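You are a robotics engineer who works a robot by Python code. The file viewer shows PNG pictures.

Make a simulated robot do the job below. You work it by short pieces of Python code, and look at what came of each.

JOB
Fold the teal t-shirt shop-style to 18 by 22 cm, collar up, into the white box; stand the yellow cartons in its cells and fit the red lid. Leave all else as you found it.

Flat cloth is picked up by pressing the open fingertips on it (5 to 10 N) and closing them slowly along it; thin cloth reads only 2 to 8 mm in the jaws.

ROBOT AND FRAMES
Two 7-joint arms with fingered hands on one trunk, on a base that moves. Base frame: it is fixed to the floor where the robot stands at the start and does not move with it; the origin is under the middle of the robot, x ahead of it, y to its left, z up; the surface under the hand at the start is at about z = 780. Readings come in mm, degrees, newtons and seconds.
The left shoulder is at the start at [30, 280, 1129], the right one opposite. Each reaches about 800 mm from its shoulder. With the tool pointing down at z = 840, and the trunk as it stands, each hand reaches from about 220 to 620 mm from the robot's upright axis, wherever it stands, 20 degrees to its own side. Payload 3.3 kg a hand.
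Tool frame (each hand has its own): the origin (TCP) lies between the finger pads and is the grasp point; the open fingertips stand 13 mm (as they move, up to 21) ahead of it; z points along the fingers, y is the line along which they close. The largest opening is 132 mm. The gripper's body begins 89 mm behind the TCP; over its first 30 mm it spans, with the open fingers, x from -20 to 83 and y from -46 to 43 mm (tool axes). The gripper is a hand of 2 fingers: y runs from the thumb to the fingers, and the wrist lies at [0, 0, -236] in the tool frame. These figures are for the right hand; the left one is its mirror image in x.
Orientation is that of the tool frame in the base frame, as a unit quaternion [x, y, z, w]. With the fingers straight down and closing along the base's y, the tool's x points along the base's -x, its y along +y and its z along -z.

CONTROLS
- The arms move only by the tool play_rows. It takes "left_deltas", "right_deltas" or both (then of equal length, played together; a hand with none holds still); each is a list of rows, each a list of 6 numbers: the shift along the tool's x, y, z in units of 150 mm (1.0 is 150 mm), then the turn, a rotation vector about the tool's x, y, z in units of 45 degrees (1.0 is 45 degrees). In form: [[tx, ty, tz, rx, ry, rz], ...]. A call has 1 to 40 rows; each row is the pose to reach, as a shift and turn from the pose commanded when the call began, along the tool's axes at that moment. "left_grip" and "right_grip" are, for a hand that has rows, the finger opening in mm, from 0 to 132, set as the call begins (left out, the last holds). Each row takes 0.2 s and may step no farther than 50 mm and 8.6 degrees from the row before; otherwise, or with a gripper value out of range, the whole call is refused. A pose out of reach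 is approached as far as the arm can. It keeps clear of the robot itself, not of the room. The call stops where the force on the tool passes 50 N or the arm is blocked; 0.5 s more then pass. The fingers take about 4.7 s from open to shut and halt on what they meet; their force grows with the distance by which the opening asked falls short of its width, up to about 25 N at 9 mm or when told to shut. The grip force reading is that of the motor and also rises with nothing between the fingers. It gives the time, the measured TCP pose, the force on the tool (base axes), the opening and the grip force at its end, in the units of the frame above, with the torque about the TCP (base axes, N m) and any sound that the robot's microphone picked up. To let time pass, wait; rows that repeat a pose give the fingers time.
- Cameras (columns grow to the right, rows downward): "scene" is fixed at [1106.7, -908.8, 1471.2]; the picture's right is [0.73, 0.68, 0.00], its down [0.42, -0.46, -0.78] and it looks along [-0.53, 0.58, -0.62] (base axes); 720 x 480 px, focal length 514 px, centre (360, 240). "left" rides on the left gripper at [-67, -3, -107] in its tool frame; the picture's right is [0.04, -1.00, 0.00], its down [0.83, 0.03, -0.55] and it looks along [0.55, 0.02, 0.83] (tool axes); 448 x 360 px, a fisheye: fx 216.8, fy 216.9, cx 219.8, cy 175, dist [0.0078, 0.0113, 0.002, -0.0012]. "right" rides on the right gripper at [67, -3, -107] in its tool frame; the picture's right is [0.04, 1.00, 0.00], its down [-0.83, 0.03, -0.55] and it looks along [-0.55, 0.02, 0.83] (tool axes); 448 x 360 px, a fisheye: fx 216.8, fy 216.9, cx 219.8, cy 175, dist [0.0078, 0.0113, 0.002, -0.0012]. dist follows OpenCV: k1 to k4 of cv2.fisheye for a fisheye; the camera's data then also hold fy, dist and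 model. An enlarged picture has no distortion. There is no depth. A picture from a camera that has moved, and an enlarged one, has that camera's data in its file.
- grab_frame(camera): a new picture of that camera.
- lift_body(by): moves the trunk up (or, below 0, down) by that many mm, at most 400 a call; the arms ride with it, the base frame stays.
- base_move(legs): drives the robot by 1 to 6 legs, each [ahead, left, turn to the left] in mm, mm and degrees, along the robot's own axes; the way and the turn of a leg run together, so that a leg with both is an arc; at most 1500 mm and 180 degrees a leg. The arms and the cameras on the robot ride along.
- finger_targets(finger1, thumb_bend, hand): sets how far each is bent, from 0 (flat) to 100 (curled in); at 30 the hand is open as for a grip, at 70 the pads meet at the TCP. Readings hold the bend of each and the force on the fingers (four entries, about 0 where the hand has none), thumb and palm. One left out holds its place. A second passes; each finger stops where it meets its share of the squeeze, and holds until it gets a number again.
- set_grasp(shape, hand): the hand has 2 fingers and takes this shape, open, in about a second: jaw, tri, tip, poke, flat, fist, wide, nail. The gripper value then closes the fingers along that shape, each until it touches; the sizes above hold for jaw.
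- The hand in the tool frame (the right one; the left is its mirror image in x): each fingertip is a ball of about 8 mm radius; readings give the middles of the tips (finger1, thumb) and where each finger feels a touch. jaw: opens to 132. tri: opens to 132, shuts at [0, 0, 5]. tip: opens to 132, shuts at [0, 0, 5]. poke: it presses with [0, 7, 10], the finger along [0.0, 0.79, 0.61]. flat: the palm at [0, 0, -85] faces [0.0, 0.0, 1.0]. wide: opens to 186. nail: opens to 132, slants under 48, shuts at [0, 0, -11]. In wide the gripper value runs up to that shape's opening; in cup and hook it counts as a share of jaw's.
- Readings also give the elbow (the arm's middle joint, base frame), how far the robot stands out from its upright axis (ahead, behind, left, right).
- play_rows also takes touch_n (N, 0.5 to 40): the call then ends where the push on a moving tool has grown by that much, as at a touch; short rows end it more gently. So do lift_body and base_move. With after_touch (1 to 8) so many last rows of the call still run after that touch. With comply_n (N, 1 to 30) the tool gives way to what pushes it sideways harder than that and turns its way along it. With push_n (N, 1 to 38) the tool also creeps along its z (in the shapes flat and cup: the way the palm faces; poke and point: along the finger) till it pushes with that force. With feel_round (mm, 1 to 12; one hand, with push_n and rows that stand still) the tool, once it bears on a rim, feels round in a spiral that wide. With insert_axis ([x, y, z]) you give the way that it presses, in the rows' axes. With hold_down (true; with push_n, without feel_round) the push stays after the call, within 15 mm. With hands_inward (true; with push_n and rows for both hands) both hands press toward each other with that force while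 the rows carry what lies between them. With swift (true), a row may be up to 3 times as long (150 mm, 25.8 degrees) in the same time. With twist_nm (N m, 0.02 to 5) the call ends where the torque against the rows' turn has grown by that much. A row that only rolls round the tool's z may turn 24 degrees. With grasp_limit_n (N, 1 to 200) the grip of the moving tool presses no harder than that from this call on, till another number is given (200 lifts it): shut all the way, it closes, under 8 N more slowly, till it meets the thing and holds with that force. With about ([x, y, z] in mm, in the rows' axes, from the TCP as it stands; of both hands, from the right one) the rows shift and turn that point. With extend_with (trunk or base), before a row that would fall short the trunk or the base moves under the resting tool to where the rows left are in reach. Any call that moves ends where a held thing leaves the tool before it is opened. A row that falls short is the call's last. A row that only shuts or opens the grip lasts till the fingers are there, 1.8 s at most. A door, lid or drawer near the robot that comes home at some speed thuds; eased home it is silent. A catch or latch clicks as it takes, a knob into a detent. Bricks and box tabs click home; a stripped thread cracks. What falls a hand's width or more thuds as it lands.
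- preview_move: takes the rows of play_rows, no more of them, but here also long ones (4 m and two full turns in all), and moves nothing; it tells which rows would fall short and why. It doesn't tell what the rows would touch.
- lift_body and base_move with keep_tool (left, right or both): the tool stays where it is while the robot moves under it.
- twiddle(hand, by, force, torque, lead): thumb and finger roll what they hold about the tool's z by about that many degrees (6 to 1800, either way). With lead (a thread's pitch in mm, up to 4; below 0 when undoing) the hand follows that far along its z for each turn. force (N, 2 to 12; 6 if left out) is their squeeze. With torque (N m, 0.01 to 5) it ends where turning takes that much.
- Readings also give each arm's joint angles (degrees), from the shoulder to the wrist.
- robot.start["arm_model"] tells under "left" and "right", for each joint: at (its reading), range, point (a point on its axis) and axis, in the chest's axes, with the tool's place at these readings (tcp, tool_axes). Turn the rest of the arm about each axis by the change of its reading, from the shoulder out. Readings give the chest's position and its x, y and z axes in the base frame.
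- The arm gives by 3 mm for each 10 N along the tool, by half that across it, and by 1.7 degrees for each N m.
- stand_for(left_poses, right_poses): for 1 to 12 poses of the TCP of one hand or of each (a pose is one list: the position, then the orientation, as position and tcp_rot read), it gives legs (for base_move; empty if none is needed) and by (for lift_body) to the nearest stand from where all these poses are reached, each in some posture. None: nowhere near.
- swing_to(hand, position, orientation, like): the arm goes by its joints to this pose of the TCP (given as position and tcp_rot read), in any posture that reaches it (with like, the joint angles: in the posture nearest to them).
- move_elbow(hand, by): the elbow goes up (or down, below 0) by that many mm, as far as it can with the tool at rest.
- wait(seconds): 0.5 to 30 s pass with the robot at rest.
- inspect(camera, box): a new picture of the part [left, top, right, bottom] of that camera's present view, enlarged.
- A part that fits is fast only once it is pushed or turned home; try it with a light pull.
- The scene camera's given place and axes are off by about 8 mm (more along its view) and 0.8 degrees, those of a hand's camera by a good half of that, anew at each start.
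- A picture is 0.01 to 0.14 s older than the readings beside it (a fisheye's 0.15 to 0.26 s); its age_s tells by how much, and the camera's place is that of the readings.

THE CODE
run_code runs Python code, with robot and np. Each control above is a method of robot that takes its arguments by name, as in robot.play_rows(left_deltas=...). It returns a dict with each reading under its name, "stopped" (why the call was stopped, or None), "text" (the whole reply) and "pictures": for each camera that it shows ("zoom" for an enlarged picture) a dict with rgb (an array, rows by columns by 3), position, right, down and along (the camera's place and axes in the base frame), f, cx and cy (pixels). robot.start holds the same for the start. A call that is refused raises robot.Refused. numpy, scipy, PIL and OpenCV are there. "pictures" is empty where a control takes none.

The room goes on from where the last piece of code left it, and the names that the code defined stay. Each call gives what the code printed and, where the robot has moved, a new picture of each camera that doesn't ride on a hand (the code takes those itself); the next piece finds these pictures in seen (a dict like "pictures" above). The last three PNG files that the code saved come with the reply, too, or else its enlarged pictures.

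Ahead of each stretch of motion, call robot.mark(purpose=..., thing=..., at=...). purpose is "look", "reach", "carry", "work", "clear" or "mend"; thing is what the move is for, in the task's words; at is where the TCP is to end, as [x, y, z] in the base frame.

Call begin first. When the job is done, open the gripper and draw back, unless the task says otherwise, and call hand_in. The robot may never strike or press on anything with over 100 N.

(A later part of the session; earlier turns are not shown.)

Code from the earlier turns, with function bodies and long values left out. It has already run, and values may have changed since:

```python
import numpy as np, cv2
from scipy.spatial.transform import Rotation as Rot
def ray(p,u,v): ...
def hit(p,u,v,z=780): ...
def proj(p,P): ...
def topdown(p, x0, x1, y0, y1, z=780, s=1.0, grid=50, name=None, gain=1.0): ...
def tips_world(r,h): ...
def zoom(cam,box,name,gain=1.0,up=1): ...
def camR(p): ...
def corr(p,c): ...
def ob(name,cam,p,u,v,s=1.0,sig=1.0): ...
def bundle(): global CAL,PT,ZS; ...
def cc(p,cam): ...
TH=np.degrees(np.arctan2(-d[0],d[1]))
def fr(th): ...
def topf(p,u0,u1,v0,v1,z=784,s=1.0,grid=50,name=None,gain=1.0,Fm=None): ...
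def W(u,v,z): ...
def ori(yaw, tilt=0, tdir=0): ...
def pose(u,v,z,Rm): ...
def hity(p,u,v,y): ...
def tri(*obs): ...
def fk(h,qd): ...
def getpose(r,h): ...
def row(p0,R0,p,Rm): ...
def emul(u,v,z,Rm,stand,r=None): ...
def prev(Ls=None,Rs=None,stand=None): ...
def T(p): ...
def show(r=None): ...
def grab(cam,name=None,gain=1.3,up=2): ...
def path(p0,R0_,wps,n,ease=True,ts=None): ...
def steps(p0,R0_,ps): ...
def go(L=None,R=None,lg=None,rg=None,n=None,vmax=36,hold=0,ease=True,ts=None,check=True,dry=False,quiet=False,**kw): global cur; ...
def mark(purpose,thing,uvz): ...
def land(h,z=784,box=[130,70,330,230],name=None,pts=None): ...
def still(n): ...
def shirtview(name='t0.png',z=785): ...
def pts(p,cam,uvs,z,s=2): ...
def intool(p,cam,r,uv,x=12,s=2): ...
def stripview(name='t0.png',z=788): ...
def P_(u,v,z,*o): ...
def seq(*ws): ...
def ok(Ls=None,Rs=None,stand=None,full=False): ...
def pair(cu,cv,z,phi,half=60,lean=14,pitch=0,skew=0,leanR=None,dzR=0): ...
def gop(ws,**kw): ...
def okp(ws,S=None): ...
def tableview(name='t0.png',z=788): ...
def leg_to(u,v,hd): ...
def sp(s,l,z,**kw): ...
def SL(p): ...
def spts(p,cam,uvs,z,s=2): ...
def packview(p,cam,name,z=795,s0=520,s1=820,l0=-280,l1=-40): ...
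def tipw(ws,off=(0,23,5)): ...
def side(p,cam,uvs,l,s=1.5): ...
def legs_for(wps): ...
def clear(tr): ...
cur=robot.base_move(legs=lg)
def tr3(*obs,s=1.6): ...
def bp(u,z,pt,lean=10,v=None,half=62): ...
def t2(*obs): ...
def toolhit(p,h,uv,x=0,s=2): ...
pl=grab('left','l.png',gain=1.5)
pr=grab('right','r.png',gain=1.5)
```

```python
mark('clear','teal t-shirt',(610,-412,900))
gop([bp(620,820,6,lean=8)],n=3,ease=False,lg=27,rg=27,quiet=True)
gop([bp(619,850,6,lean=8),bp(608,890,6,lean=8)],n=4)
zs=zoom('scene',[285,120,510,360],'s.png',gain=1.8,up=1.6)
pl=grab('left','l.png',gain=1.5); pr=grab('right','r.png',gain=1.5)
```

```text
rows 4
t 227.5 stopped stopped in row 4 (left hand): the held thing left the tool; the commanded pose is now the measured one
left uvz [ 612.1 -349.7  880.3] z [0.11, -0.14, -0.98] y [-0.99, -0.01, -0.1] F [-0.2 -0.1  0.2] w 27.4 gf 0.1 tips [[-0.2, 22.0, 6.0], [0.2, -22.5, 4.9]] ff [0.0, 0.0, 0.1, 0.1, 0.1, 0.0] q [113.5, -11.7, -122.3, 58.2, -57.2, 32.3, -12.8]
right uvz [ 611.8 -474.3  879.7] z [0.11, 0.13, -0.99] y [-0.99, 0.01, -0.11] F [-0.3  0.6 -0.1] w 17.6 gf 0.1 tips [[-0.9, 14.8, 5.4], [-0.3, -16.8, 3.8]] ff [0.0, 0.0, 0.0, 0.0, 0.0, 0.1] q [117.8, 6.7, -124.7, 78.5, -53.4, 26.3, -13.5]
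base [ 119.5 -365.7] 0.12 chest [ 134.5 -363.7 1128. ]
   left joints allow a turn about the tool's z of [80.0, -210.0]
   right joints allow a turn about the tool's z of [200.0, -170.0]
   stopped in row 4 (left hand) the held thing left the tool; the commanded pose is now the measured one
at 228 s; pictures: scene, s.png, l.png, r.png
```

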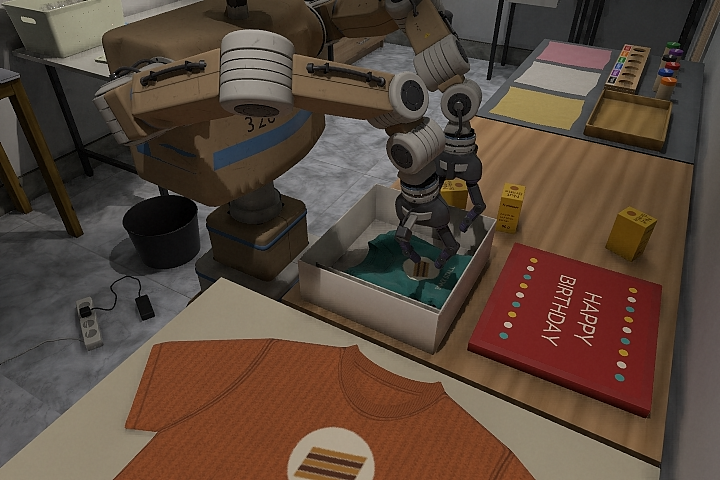

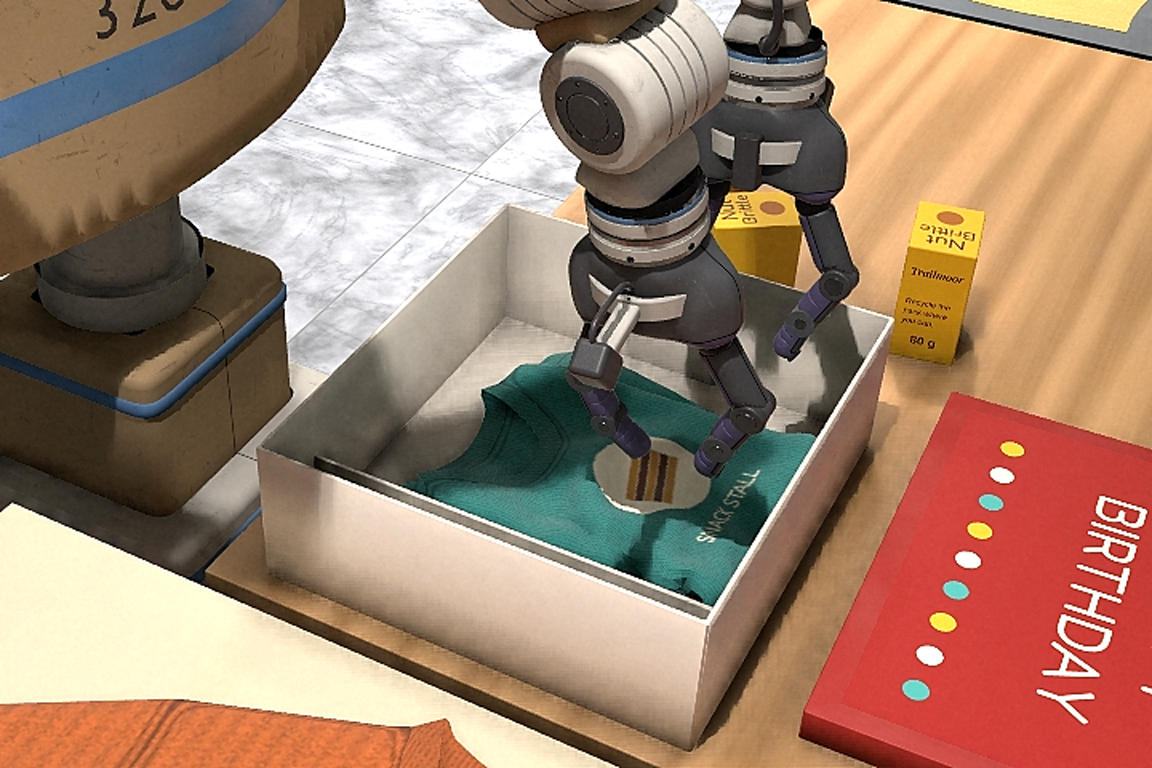

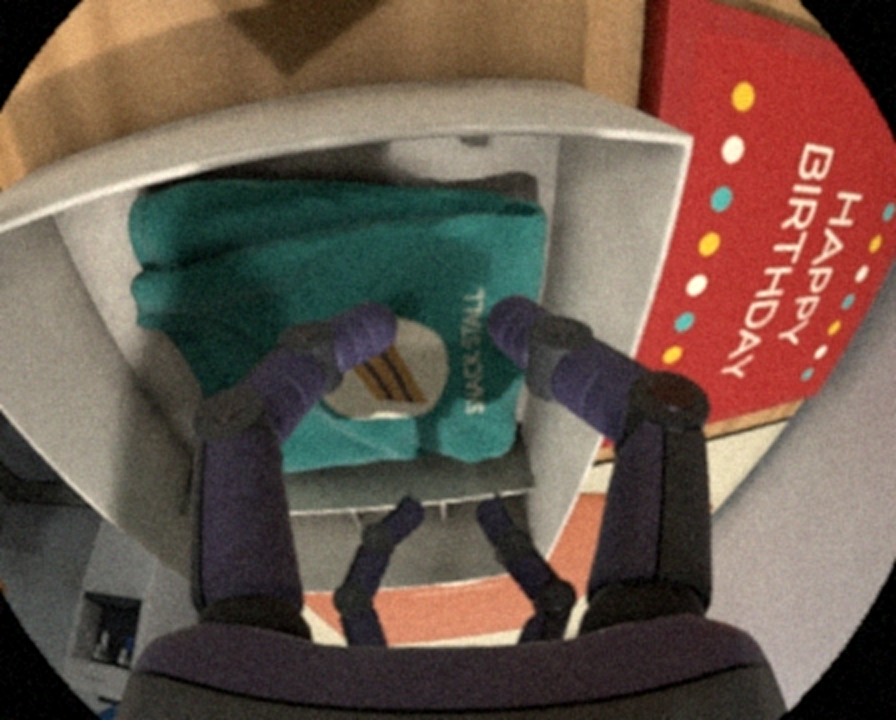

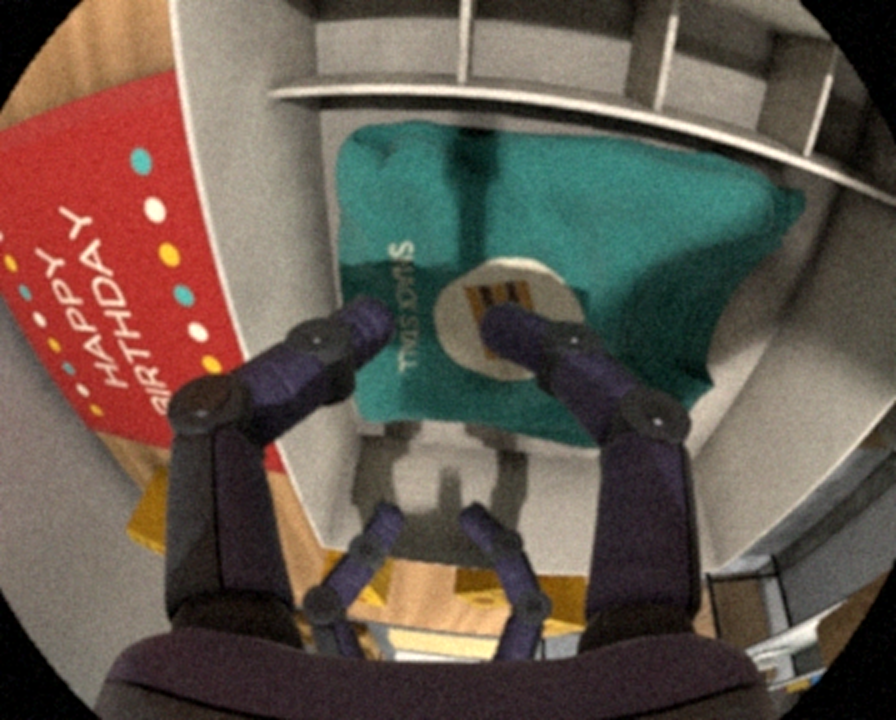

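```python
topf(cc(pl,'left'),400,700,-560,-280,z=797,s=3,grid=20,name='l2.png',gain=2.0)
topf(cc(pr,'right'),400,700,-560,-280,z=797,s=3,grid=20,name='r2.png',gain=2.0)
z3=zoom('scene',[330,205,490,312],'s.png',gain=2.6,up=1.6)
```

```text
at 228 s; pictures: l2.png, r2.png, s.png
```

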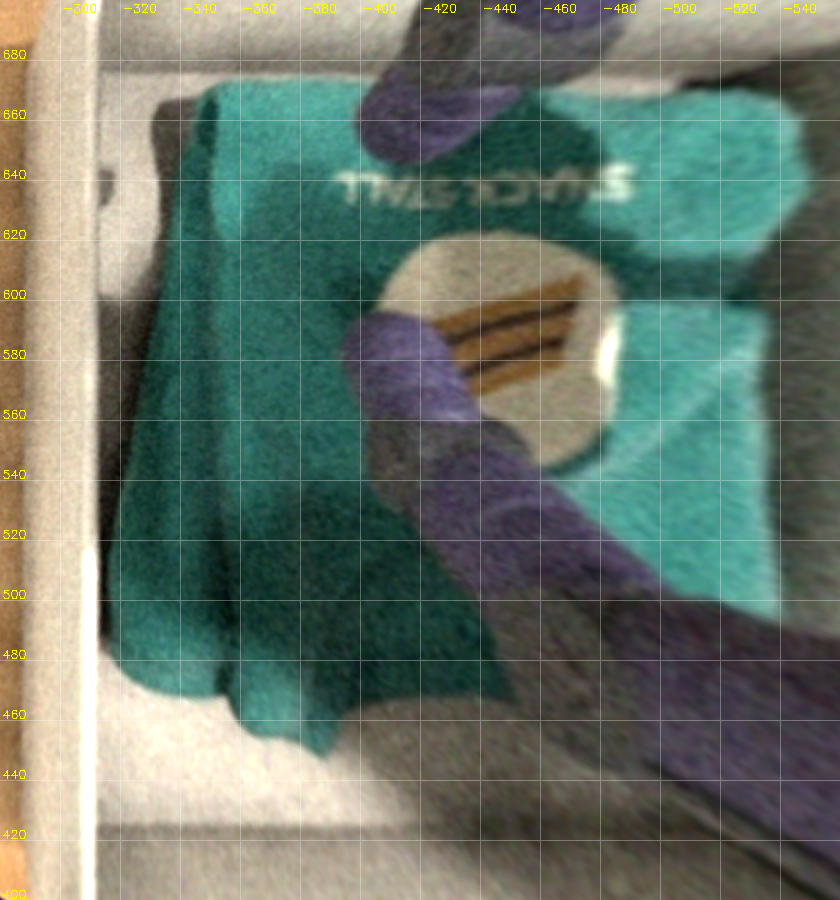

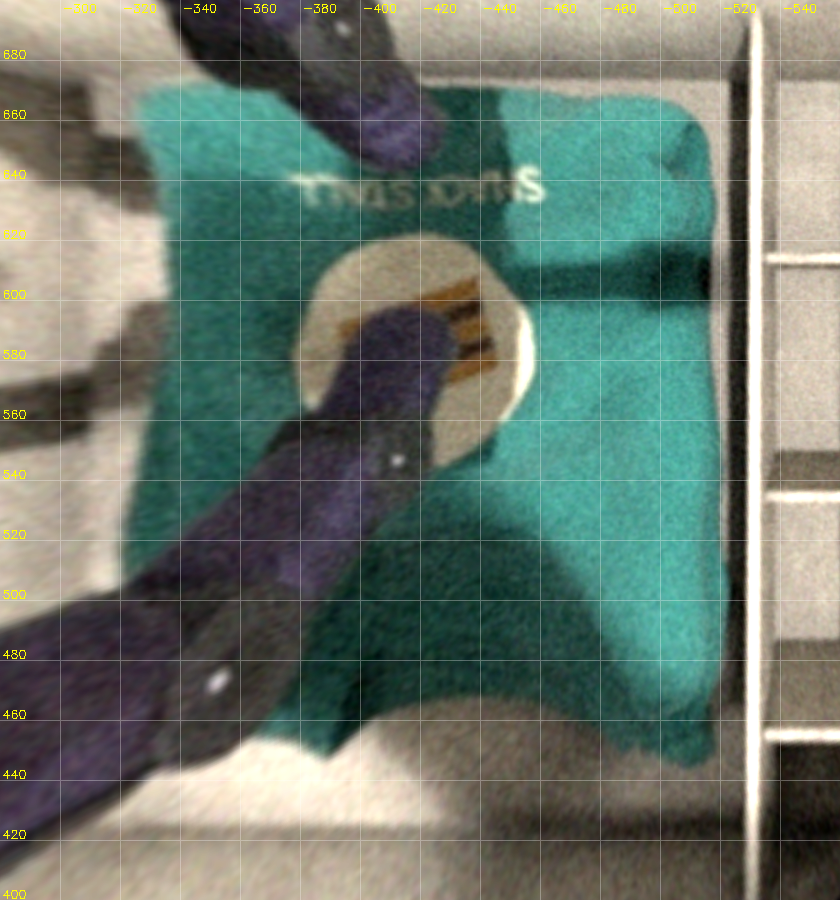

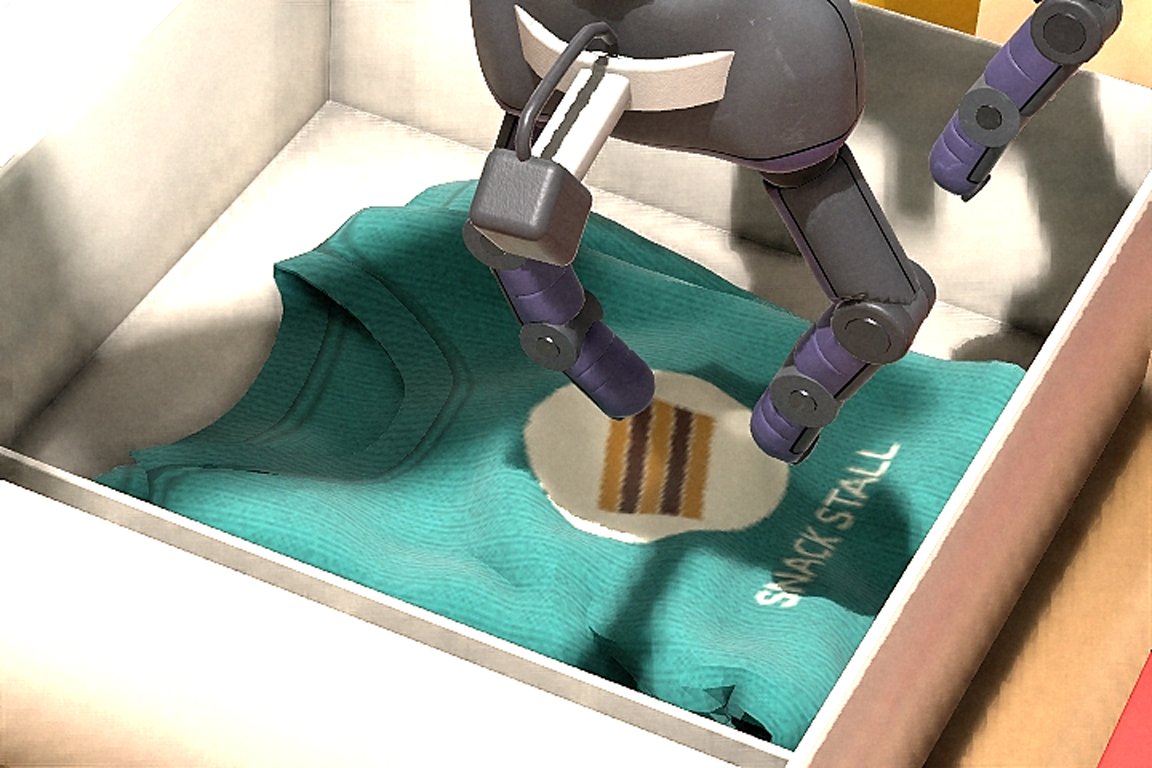

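```python
print('hem left', t2((pl,'left',200,177,2),(pr,'right',590,448,2)))
print('shirt push',ok(Ls=[P_(535,-312,890,90,8,90),P_(532,-304,798,90,8,90),P_(532,-350,798,90,5,90)]))
CART={'A':(486,-105.9,-36),'B':(555.8,-201.3,33.1),'C':(679.3,-159.3,-79),'D':(925,-128.3,-23.7)}
CELL=[446,512.3,578.7,645]; CV=-560
for S in ((200,-230,15),(180,-220,15),(190,-200,12),(170,-200,15),(200,-215,20)):
    print(S,clear(np.array([S])))
    for k in 'ABC':
        u,v,y=CART[k]
        for yy in ([y] if k!='C' else [y,y+180]):
            print('  ',k,yy,ok(Rs=[P_(u,v,980,yy),P_(u,v,864,yy)],stand=S))
    for u in CELL: print('  ',u,ok(Rs=[P_(u,CV,980,0),P_(u,CV,891,0)],stand=S))
```

```text
hem left (array([ 512.3, -316.4,  793.2]), array([2.4, 2.4]))
shirt push left hand would fall short: row 1, 3 (row 1: the arm would meet the robot's body; short by 11.0 mm and 2.0 
(200, -230, 15) [np.float64(116.9), np.float64(177.5), np.float64(215.7)]
   A -36 right hand would fall short: row 1, 2 (row 1: the arm would meet the robot's body; short by 50.0 mm and 27.0 
   B 33.1 ok
   C -79 right hand would fall short: row 1, 2 (row 1: the arm would meet the robot's body; short by 23.0 mm and 35.0 
   C 101 right hand would fall short: row 1, 2 (row 1: the arm would meet the robot's body; short by 20.0 mm and 2.0 
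   446 right hand would fall short: row 1, 2 (row 1: joint 4 at its end (1 is at the shoulder); short by 159.0 mm and 37.0 
   512.3 right hand would fall short: row 1, 2 (row 1: joint 1, 4, 5 at its end (1 is at the shoulder); short by 31.0 mm and 8.0 
   578.7 ok
   645 ok
(180, -220, 15) [np.float64(131.7), np.float64(192.3), np.float64(209.0)]
   A -36 right hand would fall short: row 1, 2 (row 1: the arm would meet the other arm; short by 87.0 mm and 50.0 
   B 33.1 ok
   C -79 right hand would fall short: row 1, 2 (row 1: the arm would meet the robot's body; short by 21.0 mm and 35.0 
   C 101 right hand would fall short: row 1, 2 (row 1: the arm would meet the robot's body; short by 21.0 mm and 2.0 
   446 right hand would fall short: row 1, 2 (row 1: joint 4 at its end (1 is at the shoulder); short by 135.0 mm and 32.0 
   512.3 right hand would fall short: row 1, 2 (row 1: joint 1, 5 at its end (1 is at the shoulder); short by 31.0 mm and 8.0 
   578.7 right hand would fall short: row 1 (row 1: joint 3, 5 at its end (1 is at the shoulder); short by 6.0 mm and 1.0 
   645 ok
(190, -200, 12) [np.float64(140.6), np.float64(209.6), np.float64(196.1)]
   A -36 right hand would fall short: row 1, 2 (row 1: the arm would meet the robot's body; short by 25.0 mm and 13.0 
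   B 33.1 ok
   C -79 right hand would fall short: row 1, 2 (row 1: the arm would meet the robot's body; short by 22.0 mm and 35.0 
   C 101 right hand would fall short: row 1, 2 (row 1: the arm would meet the robot's body; short by 20.0 mm and 2.0 
   446 right hand would fall short: row 1, 2 (row 1: joint 3, 4 at its end (1 is at the shoulder); short by 119.0 mm and 28.0 
   512.3 right hand would fall short: row 1, 2 (row 1: joint 1, 5 at its end (1 is at the shoulder); short by 30.0 mm and 7.0 
   578.7 ok
   645 ok
(170, -200, 15) [np.float64(153.6), np.float64(214.2), np.float64(192.1)]
   A -36 ok
   B 33.1 ok
   C -79 right hand would fall short: row 1, 2 (row 1: joint 3, 7 at its end (1 is at the shoulder); short by 11.0 mm and 17.0 
   C 101 right hand would fall short: row 1 (row 1: the arm can't take that pose from this posture; short by 11.0 mm and 1.0 
   446 right hand would fall short: row 1, 2 (row 1: joint 4 at its end (1 is at the shoulder); short by 126.0 mm and 29.0 
   512.3 right hand would fall short: row 1, 2 (row 1: joint 1, 3, 5 at its end (1 is at the shoulder); short by 43.0 mm and 10.0 
   578.7 right hand would fall short: row 1, 2 (row 1: joint 3, 5 at its end (1 is at the shoulder); short by 20.0 mm and 5.0 
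   645 ok
(200, -215, 20) [np.float64(141.5), np.float64(187.9), np.float64(190.3)]
   A -36 ok
   B 33.1 ok
   C -79 ok
   C 101 ok
   446 right hand would fall short: row 1, 2 (row 1: joint 3, 4 at its end (1 is at the shoulder); short by 210.0 mm and 46.0 
   512.3 right hand would fall short: row 1, 2 (row 1: joint 4 at its end (1 is at the shoulder); short by 116.0 mm and 27.0 
   578.7 right hand would fall short: row 1, 2 (row 1: joint 1, 3, 5 at its end (1 is at the shoulder); short by 55.0 mm and 13.0 
   645 right hand would fall short: row 1, 2 (row 1: joint 3, 5 at its end (1 is at the shoulder); short by 39.0 mm and 9.0
at 228 s; pictures: scene
```

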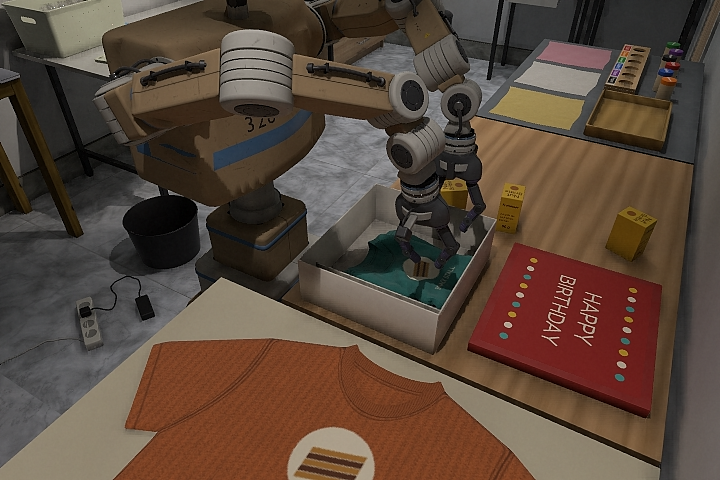

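```python
for le in (0,3,5):
    print(le,ok(Ls=[P_(535,-312,880,90,le,90),P_(532,-306,798,90,le,90),P_(532,-350,798,90,-3,90)],Rs=[P_(560,-540,930,80,10,90)]*3))
print(robot.preview_move(right_deltas=[row(*getpose(cur,'right'),*emul(486,-105.9,980,ori(-36),(200,-230,15)))])['text'])
```

```text
0 ok
3 ok
5 ok
right hand would fall short: row 1 (row 1: the arm would meet the robot's body; short by 50.0 mm and 27.0 degrees; the last pose is in reach with the trunk moved by -100.0 mm; with extend_with the robot looks for a place from which the rows are in reach)
right fingertips at the last pose, as now bent (base frame): [[505.0, -190.0, 975.0], [479.0, -224.0, 976.0]]
at 228 s; pictures: scene
```

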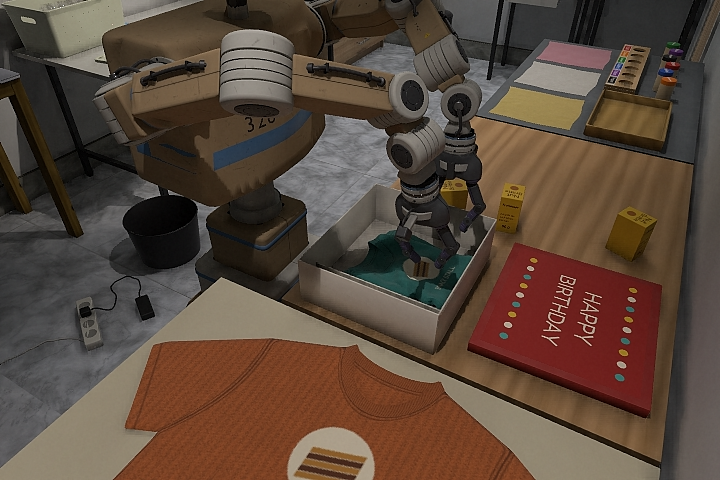

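```python
mark('reach','teal t-shirt',(532,-306,798))
go(L=[P_(575,-330,897,90,0,90),P_(534,-308,880,90,6,90)],R=[P_(590,-500,930,80,8,60),P_(560,-540,985,55,5,60)],lg=60,rg=66)
pl=grab('left','l.png',gain=1.5); pr=grab('right','r.png',gain=1.5)
z3=zoom('scene',[330,150,510,290],'s.png',gain=2.0,up=1.6)
for t in tips_world(cur,'left'): print(T(t).round(1))
```

```text
NOT MOVED: left hand would fall short: row 3, 4 (row 3: the arm would meet the robot's body; short by 16.0 mm and 3.0 degrees; another posture of the arm reaches the last pose; with extend_with the robot looks for a place from which the rows are in reach)
left fingertips at the last pose, as now bent (base frame): [[571.0, -175.0, 875.0], [613.0, -165.0, 875.0]]
right fingertips at the last pose, as now bent (base frame): [[654.0, -381.0, 980.0], [694.0, -397.0, 981.0]]
Traceback (most recent call last):
  File "code114", line 3, in <module>
    go(L=[P_(575,-330,897,90,0,90),P_(534,-308,880,90,6,90)],R=[P_(590,-500,930,80,8,60),P_(560,-540,985,55,5,60)],lg=60,rg=66)
    ~~^^^^^^^^^^^^^^^^^^^^^^^^^^^^^^^^^^^^^^^^^^^^^^^^^^^^^^^^^^^^^^^^^^^^^^^^^^^^^^^^^^^^^^^^^^^^^^^^^^^^^^^^^^^^^^^^^^^^^^^^^
  File "code18", line 37, in go
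    print('NOT MOVED:',pv['text']); raise RuntimeError('reach')
                                    ^^^^^^^^^^^^^^^^^^^^^^^^^^^
RuntimeError: reach
at 228 s; pictures: scene
```

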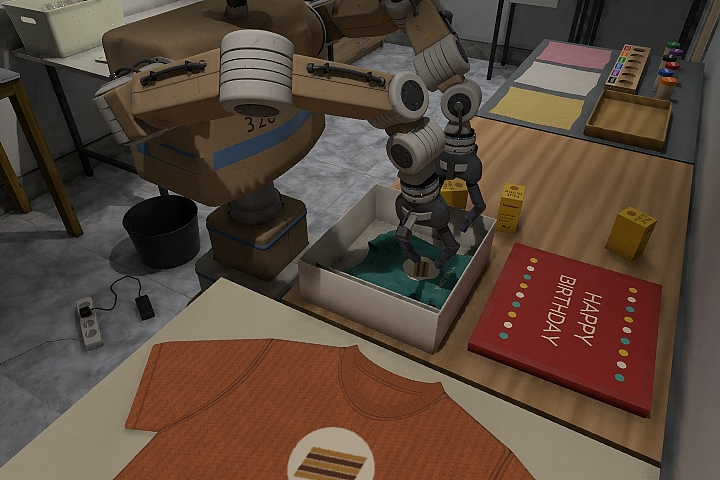

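```python
def pose7(P): return [float(x) for x in W(*P[:3])]+[float(x) for x in Rot.from_matrix(P[3]).as_quat()]
def sf(R=None,L=None):
    kw={}
    if R: kw['right_poses']=[pose7(P) for P in R]
    if L: kw['left_poses']=[pose7(P) for P in L]
    r=robot.stand_for(**kw)
    x,y,h=cur['robot x, y, heading']
    if r.get('legs') is None: return r['text']
    for A,Lf,th in r['legs']:
        for i in range(50):
            hh=np.radians(h+th*(i+.5)/50); x+=(A*np.cos(hh)-Lf*np.sin(hh))/50; y+=(A*np.sin(hh)+Lf*np.cos(hh))/50
        h+=th
    return T([x,y,0])[:2].round(),round(h-TH,1),r.get('by')
allp=[P_(*CART[k][:2],864,CART[k][2]) for k in 'ABC']+[P_(*CART['A'][:2],980,-36)]+[P_(u,CV,z,0) for u in (446,645) for z in (891,980)]
print(sf(R=allp))
print(sf(R=allp[:2]+allp[3:]))
print(sf(R=allp[:4]+[P_(u,CV,z,0) for u in (446,578.7) for z in (891,980)]))
# emulate with the left hand parked out at the side
def ok2(Rs,S):
    x,y,hd=cur['robot x, y, heading']; b=T([x,y,0]); 
    Lp=(W(b[0]+330,b[1]+330,1000),ori(60,10,0))
    t=robot.preview_move(left_deltas=[row(*getpose(cur,'left'),*Lp)]*(len(Rs)+1),right_deltas=[row(*getpose(cur,'right'),W(b[0]+420,b[1]-200,980),ori(20))]+[row(*getpose(cur,'right'),*emul(*P,S)) for P in Rs])['text']
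    if 'every row is in reach' in t: return 'ok'
    return ' | '.join(l.split('degrees')[0].replace('hand would fall short','').replace(' (1 is at the shoulder)','') for l in t.split('\n') if 'fall short' in l)
for S in ((120,-200,5),(130,-170,0),(140,-140,-5),(160,-120,-10),(170,-90,-15),(110,-220,10)):
    print(S,clear(np.array([S])))
    for k in 'ABC':
        u,v,y=CART[k]
        print('  ',k,y,ok2([P_(u,v,980,y),P_(u,v,864,y)],S))
    for u in CELL: print('  ',u,ok2([P_(u,CV,980,0),P_(u,CV,891,0)],S))
```

```text
(array([ 194., -141.]), np.float64(15.1), -100.0)
(array([ 194., -141.]), np.float64(0.1), 0.0)
(array([ 194., -141.]), np.float64(15.1), -100.0)
(120, -200, 5) [np.float64(124.4), np.float64(211.9), np.float64(230.1)]
   A -36 right : row 2, 3 (row 2: the arm would meet the robot's body; short by 71.0 mm and 16.0 
   B 33.1 ok
   C -79 right : row 2, 3 (row 2: the arm would meet the robot's body; short by 114.0 mm and 49.0 
   446 ok
   512.3 ok
   578.7 ok
   645 ok
(130, -170, 0) [np.float64(130.9), np.float64(229.0), np.float64(217.9)]
   A -36 right : row 2, 3 (row 2: the arm would meet the robot's body; short by 67.0 mm and 14.0 
   B 33.1 right : row 2 (row 2: the arm would meet the robot's body; short by 4.0 mm and 0.0 
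   C -79 right : row 2, 3 (row 2: the arm would meet the robot's body; short by 120.0 mm and 48.0 
   446 ok
   512.3 ok
   578.7 ok
   645 right : row 2 (row 2: joint 3, 5 at its end; short by 16.0 mm and 2.0 
(140, -140, -5) [np.float64(140.4), np.float64(244.2), np.float64(210.2)]
   A -36 right : row 2, 3 (row 2: the arm would meet the robot's body; short by 62.0 mm and 11.0 
   B 33.1 right : row 2 (row 2: the arm would meet the robot's body; short by 5.0 mm and 1.0 
   C -79 right : row 2, 3 (row 2: the arm would meet the robot's body; short by 127.0 mm and 47.0 
   446 ok
   512.3 ok
   578.7 ok
   645 right : row 2, 3 (row 2: joint 3, 5 at its end; short by 41.0 mm and 3.0 
(160, -120, -10) [np.float64(140.7), np.float64(248.7), np.float64(206.7)]
   A -36 right : row 2, 3 (row 2: the arm would meet the robot's body; short by 60.0 mm and 10.0 
   B 33.1 right : row 2 (row 2: the arm would meet the robot's body; short by 9.0 mm and 1.0 
   C -79 right : row 2, 3 (row 2: the arm would meet the robot's body; short by 133.0 mm and 43.0 
   446 ok
   512.3 ok
   578.7 ok
   645 right : row 2, 3 (row 2: joint 3 at its end; short by 52.0 mm and 3.0 
(170, -90, -15) [np.float64(156.7), np.float64(259.4), np.float64(189.8)]
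   A -36 right : row 2, 3 (row 2: the arm would meet the robot's body; short by 54.0 mm and 8.0 
   B 33.1 right : row 2 (row 2: the arm would meet the robot's body; short by 11.0 mm and 2.0 
   C -79 right : row 2, 3 (row 2: the arm would meet the robot's body; short by 140.0 mm and 42.0 
   446 ok
   512.3 ok
   578.7 ok
   645 right : row 2, 3 (row 2: joint 3 at its end; short by 74.0 mm and 2.0 
(110, -220, 10) [np.float64(129.0), np.float64(203.4), np.float64(239.6)]
   A -36 right : row 2, 3 (row 2: the arm would meet the robot's body; short by 62.0 mm and 16.0 
   B 33.1 ok
   C -79 right : row 2, 3 (row 2: the arm would meet the robot's body; short by 99.0 mm and 49.0 
   446 ok
   512.3 ok
   578.7 ok
   645 ok
at 228 s; pictures: scene
```

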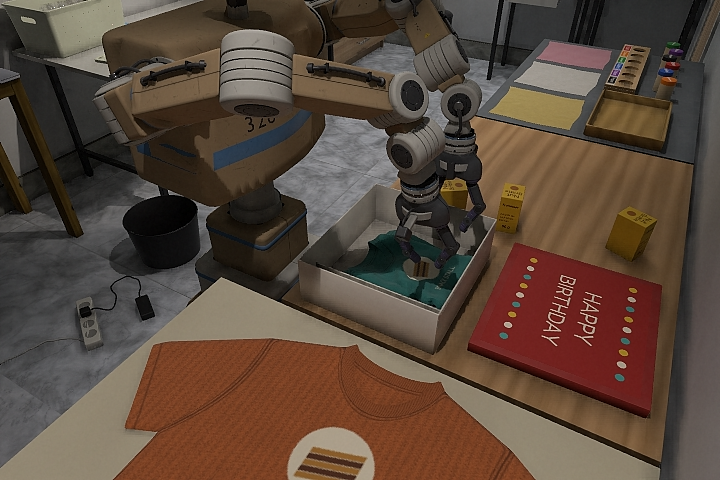

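```python
def G(u,v,z,yaw,tilt=0): return P_(u,v,z,yaw,tilt,yaw)
for S in ((194,-141,0),(180,-150,5),(170,-160,8),(170,-140,5),(160,-170,10),(185,-130,2)):
    print(S,clear(np.array([S])))
    print('   push',ok2([P_(534,-308,900,90,6,90),P_(534,-306,798,90,6,90),P_(534,-350,798,90,0,90)],S))
    for k,y,ti,cu in (('A',-36,0,446),('A',-36,-10,446),('B',33.1,0,512.3),('C',101,20,578.7),('C',101,28,578.7)):
        u,v,_=CART[k]
        print('  ',k,y,ti,ok2([G(u,v,930,y,ti),G(u,v,864,y,ti),G(u,v-30,960,y,ti),G(cu,CV,980,0,ti),G(cu,CV,891,0,ti)],S))
```

```text
(194, -141, 0) [np.float64(158.0), np.float64(258.0), np.float64(188.0)]
   push ok
   A -36 0 right : row 2, 3, 5, 6 (row 2: the arm would meet the robot's body; short by 10.0 mm and 2.0 
   A -36 -10 right : row 5 (row 5: joint 3, 5 at its end; short by 17.0 mm and 1.0 
   B 33.1 0 ok
   C 101 20 ok
   C 101 28 ok
(180, -150, 5) [np.float64(169.0), np.float64(256.5), np.float64(174.1)]
   push ok
   A -36 0 right : row 5, 6 (row 5: joint 1, 5 at its end; short by 54.0 mm and 5.0 
   A -36 -10 right : row 5, 6 (row 5: joint 3, 5 at its end; short by 38.0 mm and 3.0 
   B 33.1 0 right : row 5 (row 5: joint 3, 5 at its end; short by 12.0 mm and 1.0 
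   C 101 20 ok
   C 101 28 ok
(170, -160, 8) [np.float64(171.0), np.float64(250.7), np.float64(172.0)]
   push ok
   A -36 0 right : row 5, 6 (row 5: joint 1, 4, 5 at its end; short by 63.0 mm and 5.0 
   A -36 -10 right : row 5, 6 (row 5: joint 1, 3, 5 at its end; short by 45.0 mm and 4.0 
   B 33.1 0 right : row 5, 6 (row 5: joint 3, 5 at its end; short by 24.0 mm and 2.0 
   C 101 20 ok
   C 101 28 right : row 5, 6 (row 5: joint 1, 5 at its end; short by 22.0 mm and 6.0 
(170, -140, 5) [np.float64(179.8), np.float64(267.3), np.float64(164.0)]
   push ok
   A -36 0 right : row 5, 6 (row 5: joint 1, 5 at its end; short by 57.0 mm and 5.0 
   A -36 -10 right : row 5, 6 (row 5: joint 3, 5 at its end; short by 46.0 mm and 4.0 
   B 33.1 0 right : row 5 (row 5: joint 3, 5 at its end; short by 17.0 mm and 2.0 
   C 101 20 ok
   C 101 28 ok
(160, -170, 10) [np.float64(169.6), np.float64(243.9), np.float64(177.1)]
   push ok
   A -36 0 right : row 5, 6 (row 5: joint 1, 4, 5 at its end; short by 63.0 mm and 5.0 
   A -36 -10 right : row 5, 6 (row 5: joint 1, 3, 5 at its end; short by 46.0 mm and 4.0 
   B 33.1 0 right : row 5, 6 (row 5: joint 3, 5 at its end; short by 27.0 mm and 3.0 
   C 101 20 right : row 5 (row 5: joint 1, 5 at its end; short by 8.0 mm and 2.0 
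   C 101 28 right : row 5, 6 (row 5: joint 1, 5 at its end; short by 28.0 mm and 7.0 
(185, -130, 2) [np.float64(177.2), np.float64(272.3), np.float64(168.4)]
   push ok
   A -36 0 right : row 5, 6 (row 5: joint 1, 5 at its end; short by 49.0 mm and 4.0 
   A -36 -10 right : row 5, 6 (row 5: joint 3, 5 at its end; short by 39.0 mm and 3.0 
   B 33.1 0 right : row 5 (row 5: joint 3, 5 at its end; short by 6.0 mm and 0.0 
   C 101 20 ok
   C 101 28 ok
at 228 s; pictures: scene
```

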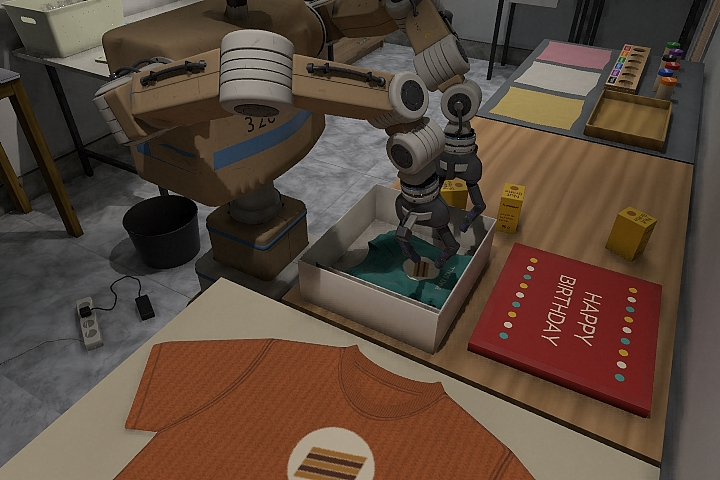

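```python
import time; t0=time.time()
for S in ((185,-120,-3),(175,-100,-6),(160,-90,-6),(190,-100,-8),(170,-120,-3)):
    print(S,clear(np.array([S])))
    for k,y,ti,cu in (('A',-36,-12,446),('B',33.1,0,512.3),('C',101,24,578.7)):
        u,v,_=CART[k]
        print('  ',k,y,ti,ok2([G(u,v,920,y,ti),G(u,v,864,y,ti),G(u,v-60,975,y,ti),G(cu,CV+6,975,0,ti),G(cu,CV,891,0,ti)],S))
print(time.time()-t0)
```

```text
(185, -120, -3) [np.float64(165.7), np.float64(272.9), np.float64(179.0)]
   A -36 -12 right : row 5 (row 5: joint 3, 5 at its end; short by 8.0 mm and 1.0 
   B 33.1 0 ok
   C 101 24 ok
(175, -100, -6) [np.float64(171.7), np.float64(284.2), np.float64(171.0)]
   A -36 -12 ok
   B 33.1 0 ok
   C 101 24 ok
(160, -90, -6) [np.float64(182.7), np.float64(292.6), np.float64(162.6)]
   A -36 -12 right : row 5 (row 5: joint 3, 5 at its end; short by 8.0 mm and 1.0 
   B 33.1 0 ok
   C 101 24 ok
(190, -100, -8) [np.float64(163.2), np.float64(280.0), np.float64(175.8)]
   A -36 -12 ok
   B 33.1 0 ok
   C 101 24 ok
(170, -120, -3) [np.float64(165.0), np.float64(272.1), np.float64(179.8)]
   A -36 -12 ok
   B 33.1 0 ok
   C 101 24 ok
3.258852958679199
at 228 s; pictures: scene
```

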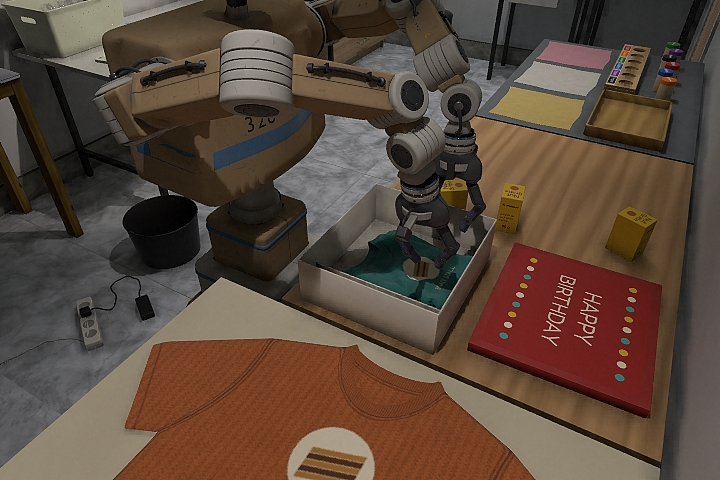

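```python
S2=(180,-105,-7)
for wps in ([S2],[(125,-260,-1),S2]):
    lg,tr=legs_for(wps); print(np.round(lg,1),clear(tr))
def rel(P,S):
    p,Rm=emul(*P,S); q=T(p); return (q[0],q[1],q[2],Rm)
Rp=rel(P_(534,-312,935,90,6,90),S2); print(np.round(Rp[:3]))
Lp=P_(119.5+390,-365.7+220,985,90,10,-90)
go(L=[P_(590,-325,940,90,8,-80),Lp],R=[P_(585,-485,925,92,8,80),Rp],dry=True)
```

```text
[[ 44.8 264.1  -7.1]] [np.float64(26.9), np.float64(38.5), np.float64(178.9)]
[[  4.7 105.8  -1.1]
 [ 44.1 158.5  -6. ]] [np.float64(31.8), np.float64(35.7), np.float64(178.9)]
[ 496. -527.  935.]
ok rows 10 [(np.float64(34.90483553310547), np.float64(1.8964459370886075)), (np.float64(18.884230661663747), np.float64(1.5992417450524423))]
at 228 s; pictures: scene
```

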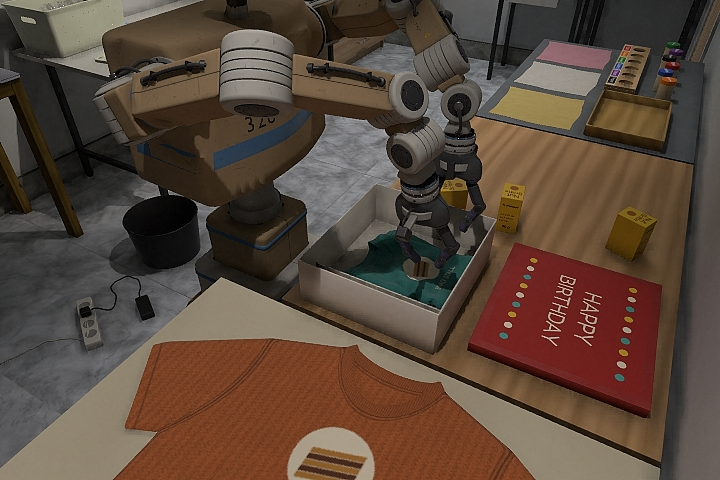

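```python
mark('reach','teal t-shirt',(532,-306,798))
go(L=[P_(590,-325,940,90,8,-80),Lp],R=[P_(585,-485,925,92,8,80),Rp],rg=60,lg=90,quiet=True)
lg,tr=legs_for([S2])
cur=robot.base_move(legs=lg); show()
pr=grab('right','r.png',gain=1.5)
topf(cc(pr,'right'),400,700,-560,-260,z=795,s=3,grid=20,name='r2.png',gain=2.0)
z3=zoom('scene',[300,130,530,330],'s.png',gain=2.0,up=1.6)
```

```text
t 233.1 stopped None
left uvz [592.6  64.3 985.5] z [-0.02, -0.18, -0.98] y [-0.99, 0.13, -0.0] F [ 0.1 -0.   0.1] w 89.8 gf 0.1 tips [[0.1, 53.1, 4.5], [-0.2, -54.3, 5.5]] ff [0.0, 0.0, 0.1, 0.0, 0.1, 0.0] q [134.0, 33.3, -114.7, 104.7, -69.9, 35.8, -17.6]
right uvz [ 532.8 -312.   935.2] z [0.01, 0.1, -0.99] y [-1.0, 0.0, -0.01] F [-0.3  0.3 -0.1] w 59.8 gf 0.1 tips [[-0.2, 37.6, 4.9], [-0.4, -38.2, 3.7]] ff [0.0, 0.0, 0.1, 0.0, 0.1, 0.0] q [130.2, 22.8, -117.4, 109.2, -61.1, 29.2, -9.9]
base [ 180.  -101.3] -6.58 chest [ 193.3 -104.6 1127.8]
at 233 s; pictures: scene, r.png, r2.png, s.png
```

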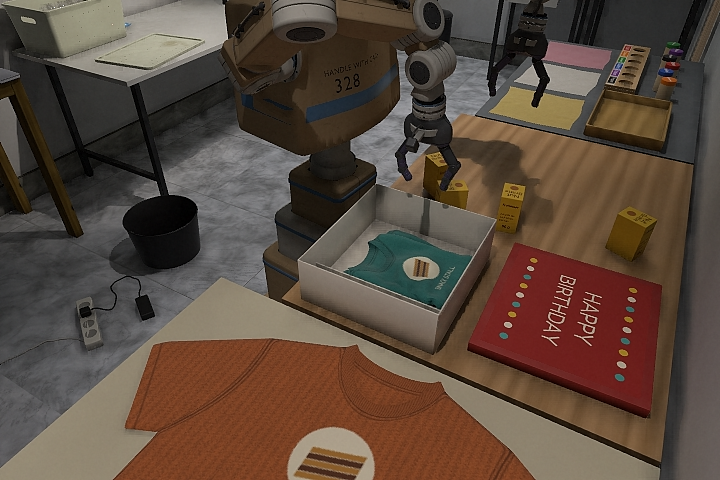

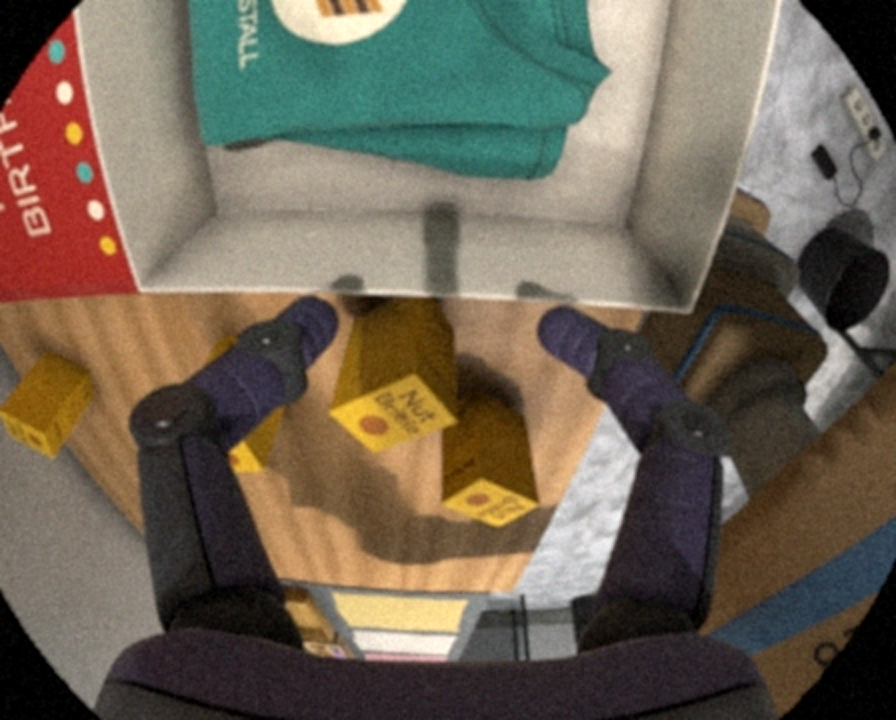

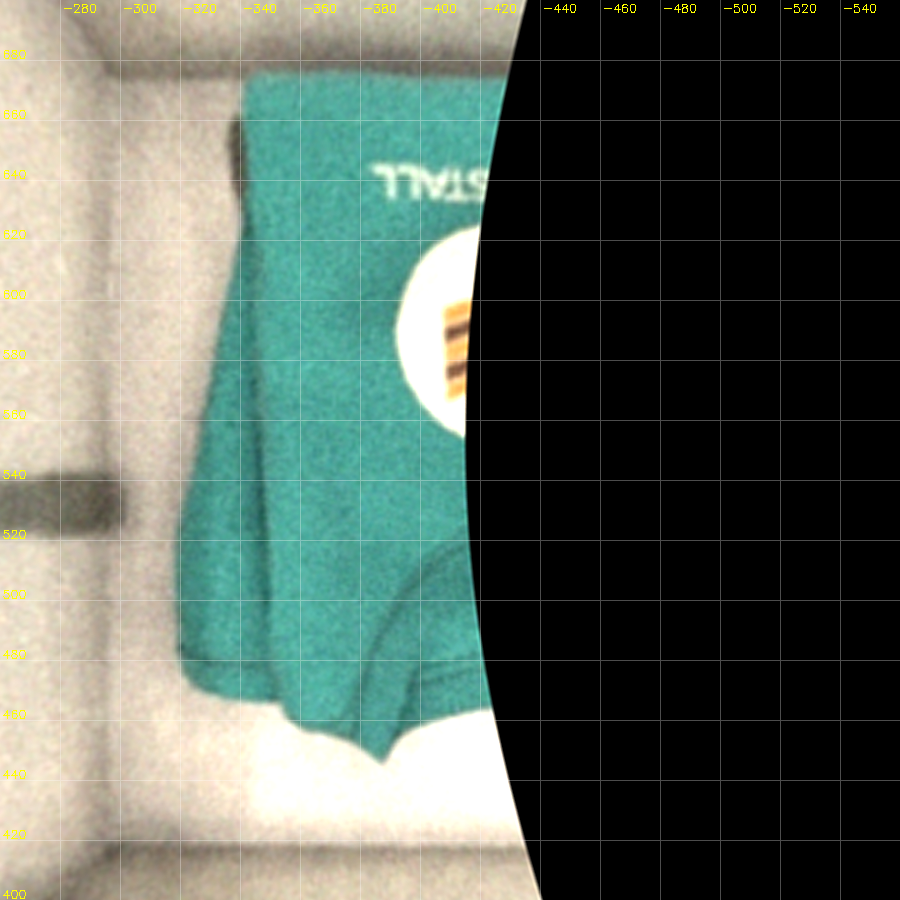

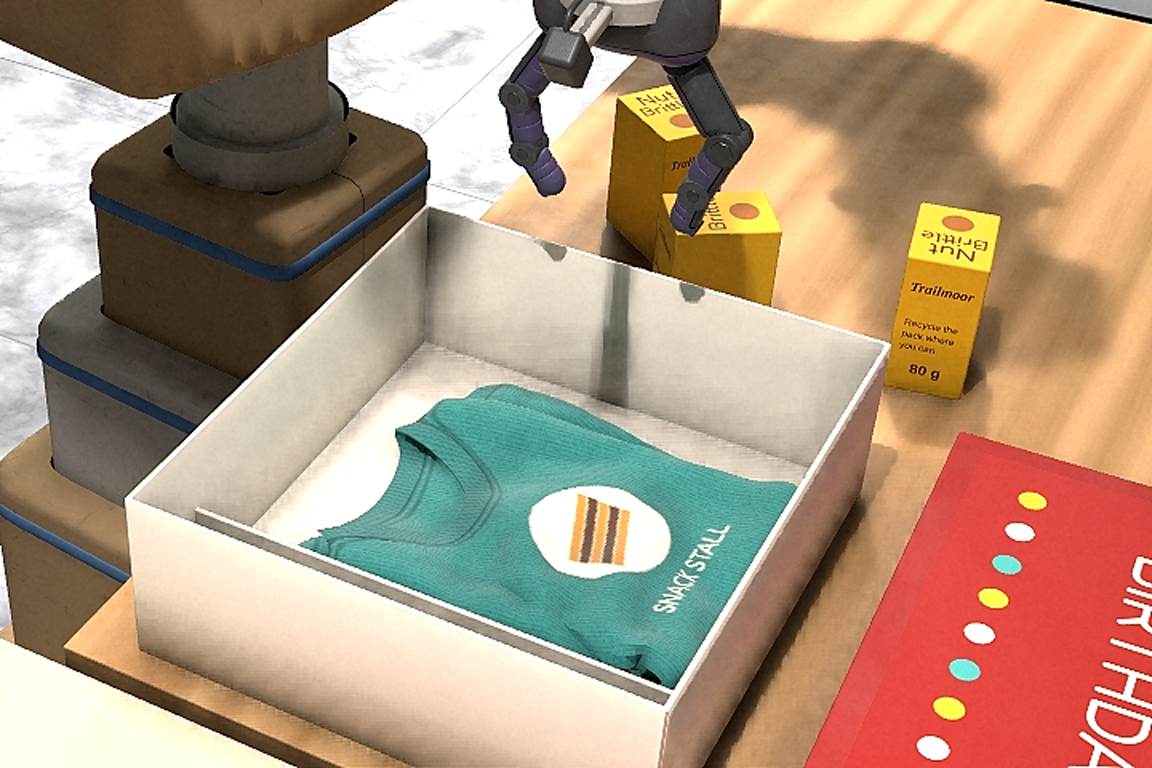

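```python
go(R=[P_(530,-308,870,90,6,90),P_(528,-306.5,812,90,6,90)],n=6,quiet=True)
go(R=[P_(528,-306.5,798.5,90,6,90)],n=3,touch_n=3)
for t in tips_world(cur,'right'): print(T(t).round(1))
pr=grab('right','r.png',gain=1.5)
z3=zoom('scene',[340,170,490,280],'s.png',gain=2.0,up=1.6)
```

```text
rows 3
t 236.9 stopped stopped in row 3 (right hand): the force on the tool changed by as much as was asked; the commanded pose now lies on the row's line, as far along as the tool got
left uvz [592.5  63.3 985.6] z [-0.02, -0.18, -0.98] y [-0.99, 0.13, -0.0] F [ 0.  -0.2  0.2] w 89.8 gf 0.1 tips [[0.1, 53.1, 4.5], [-0.2, -54.3, 5.5]] ff [0.0, 0.0, 0.0, 0.0, 0.0, 0.1] q [134.0, 33.3, -114.7, 104.7, -69.8, 35.8, -17.6]
right uvz [ 528.1 -306.1  798.7] z [-0.0, 0.1, -0.99] y [-1.0, -0.0, 0.0] F [-0.3 -0.3  1.5] w 59.8 gf 0.1 tips [[-0.2, 37.6, 4.9], [-0.4, -38.2, 3.7]] ff [1.6, 0.0, 0.1, 0.0, 0.0, 0.1] q [111.5, 19.4, -124.3, 108.1, -52.5, 9.5, -10.2]
base [ 180.  -101.7] -6.68 chest [ 193.  -105.5 1128.1]
   right joints allow a turn about the tool's z of [190.0, -170.0]
   stopped in row 3 (right hand) the force on the tool changed by as much as was asked; the commanded pose now lies on the row's line, as far along as the tool got
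[ 490.5 -305.4  793.9]
[ 566.3 -305.3  795.1]
at 237 s; pictures: scene, r.png, s.png
```

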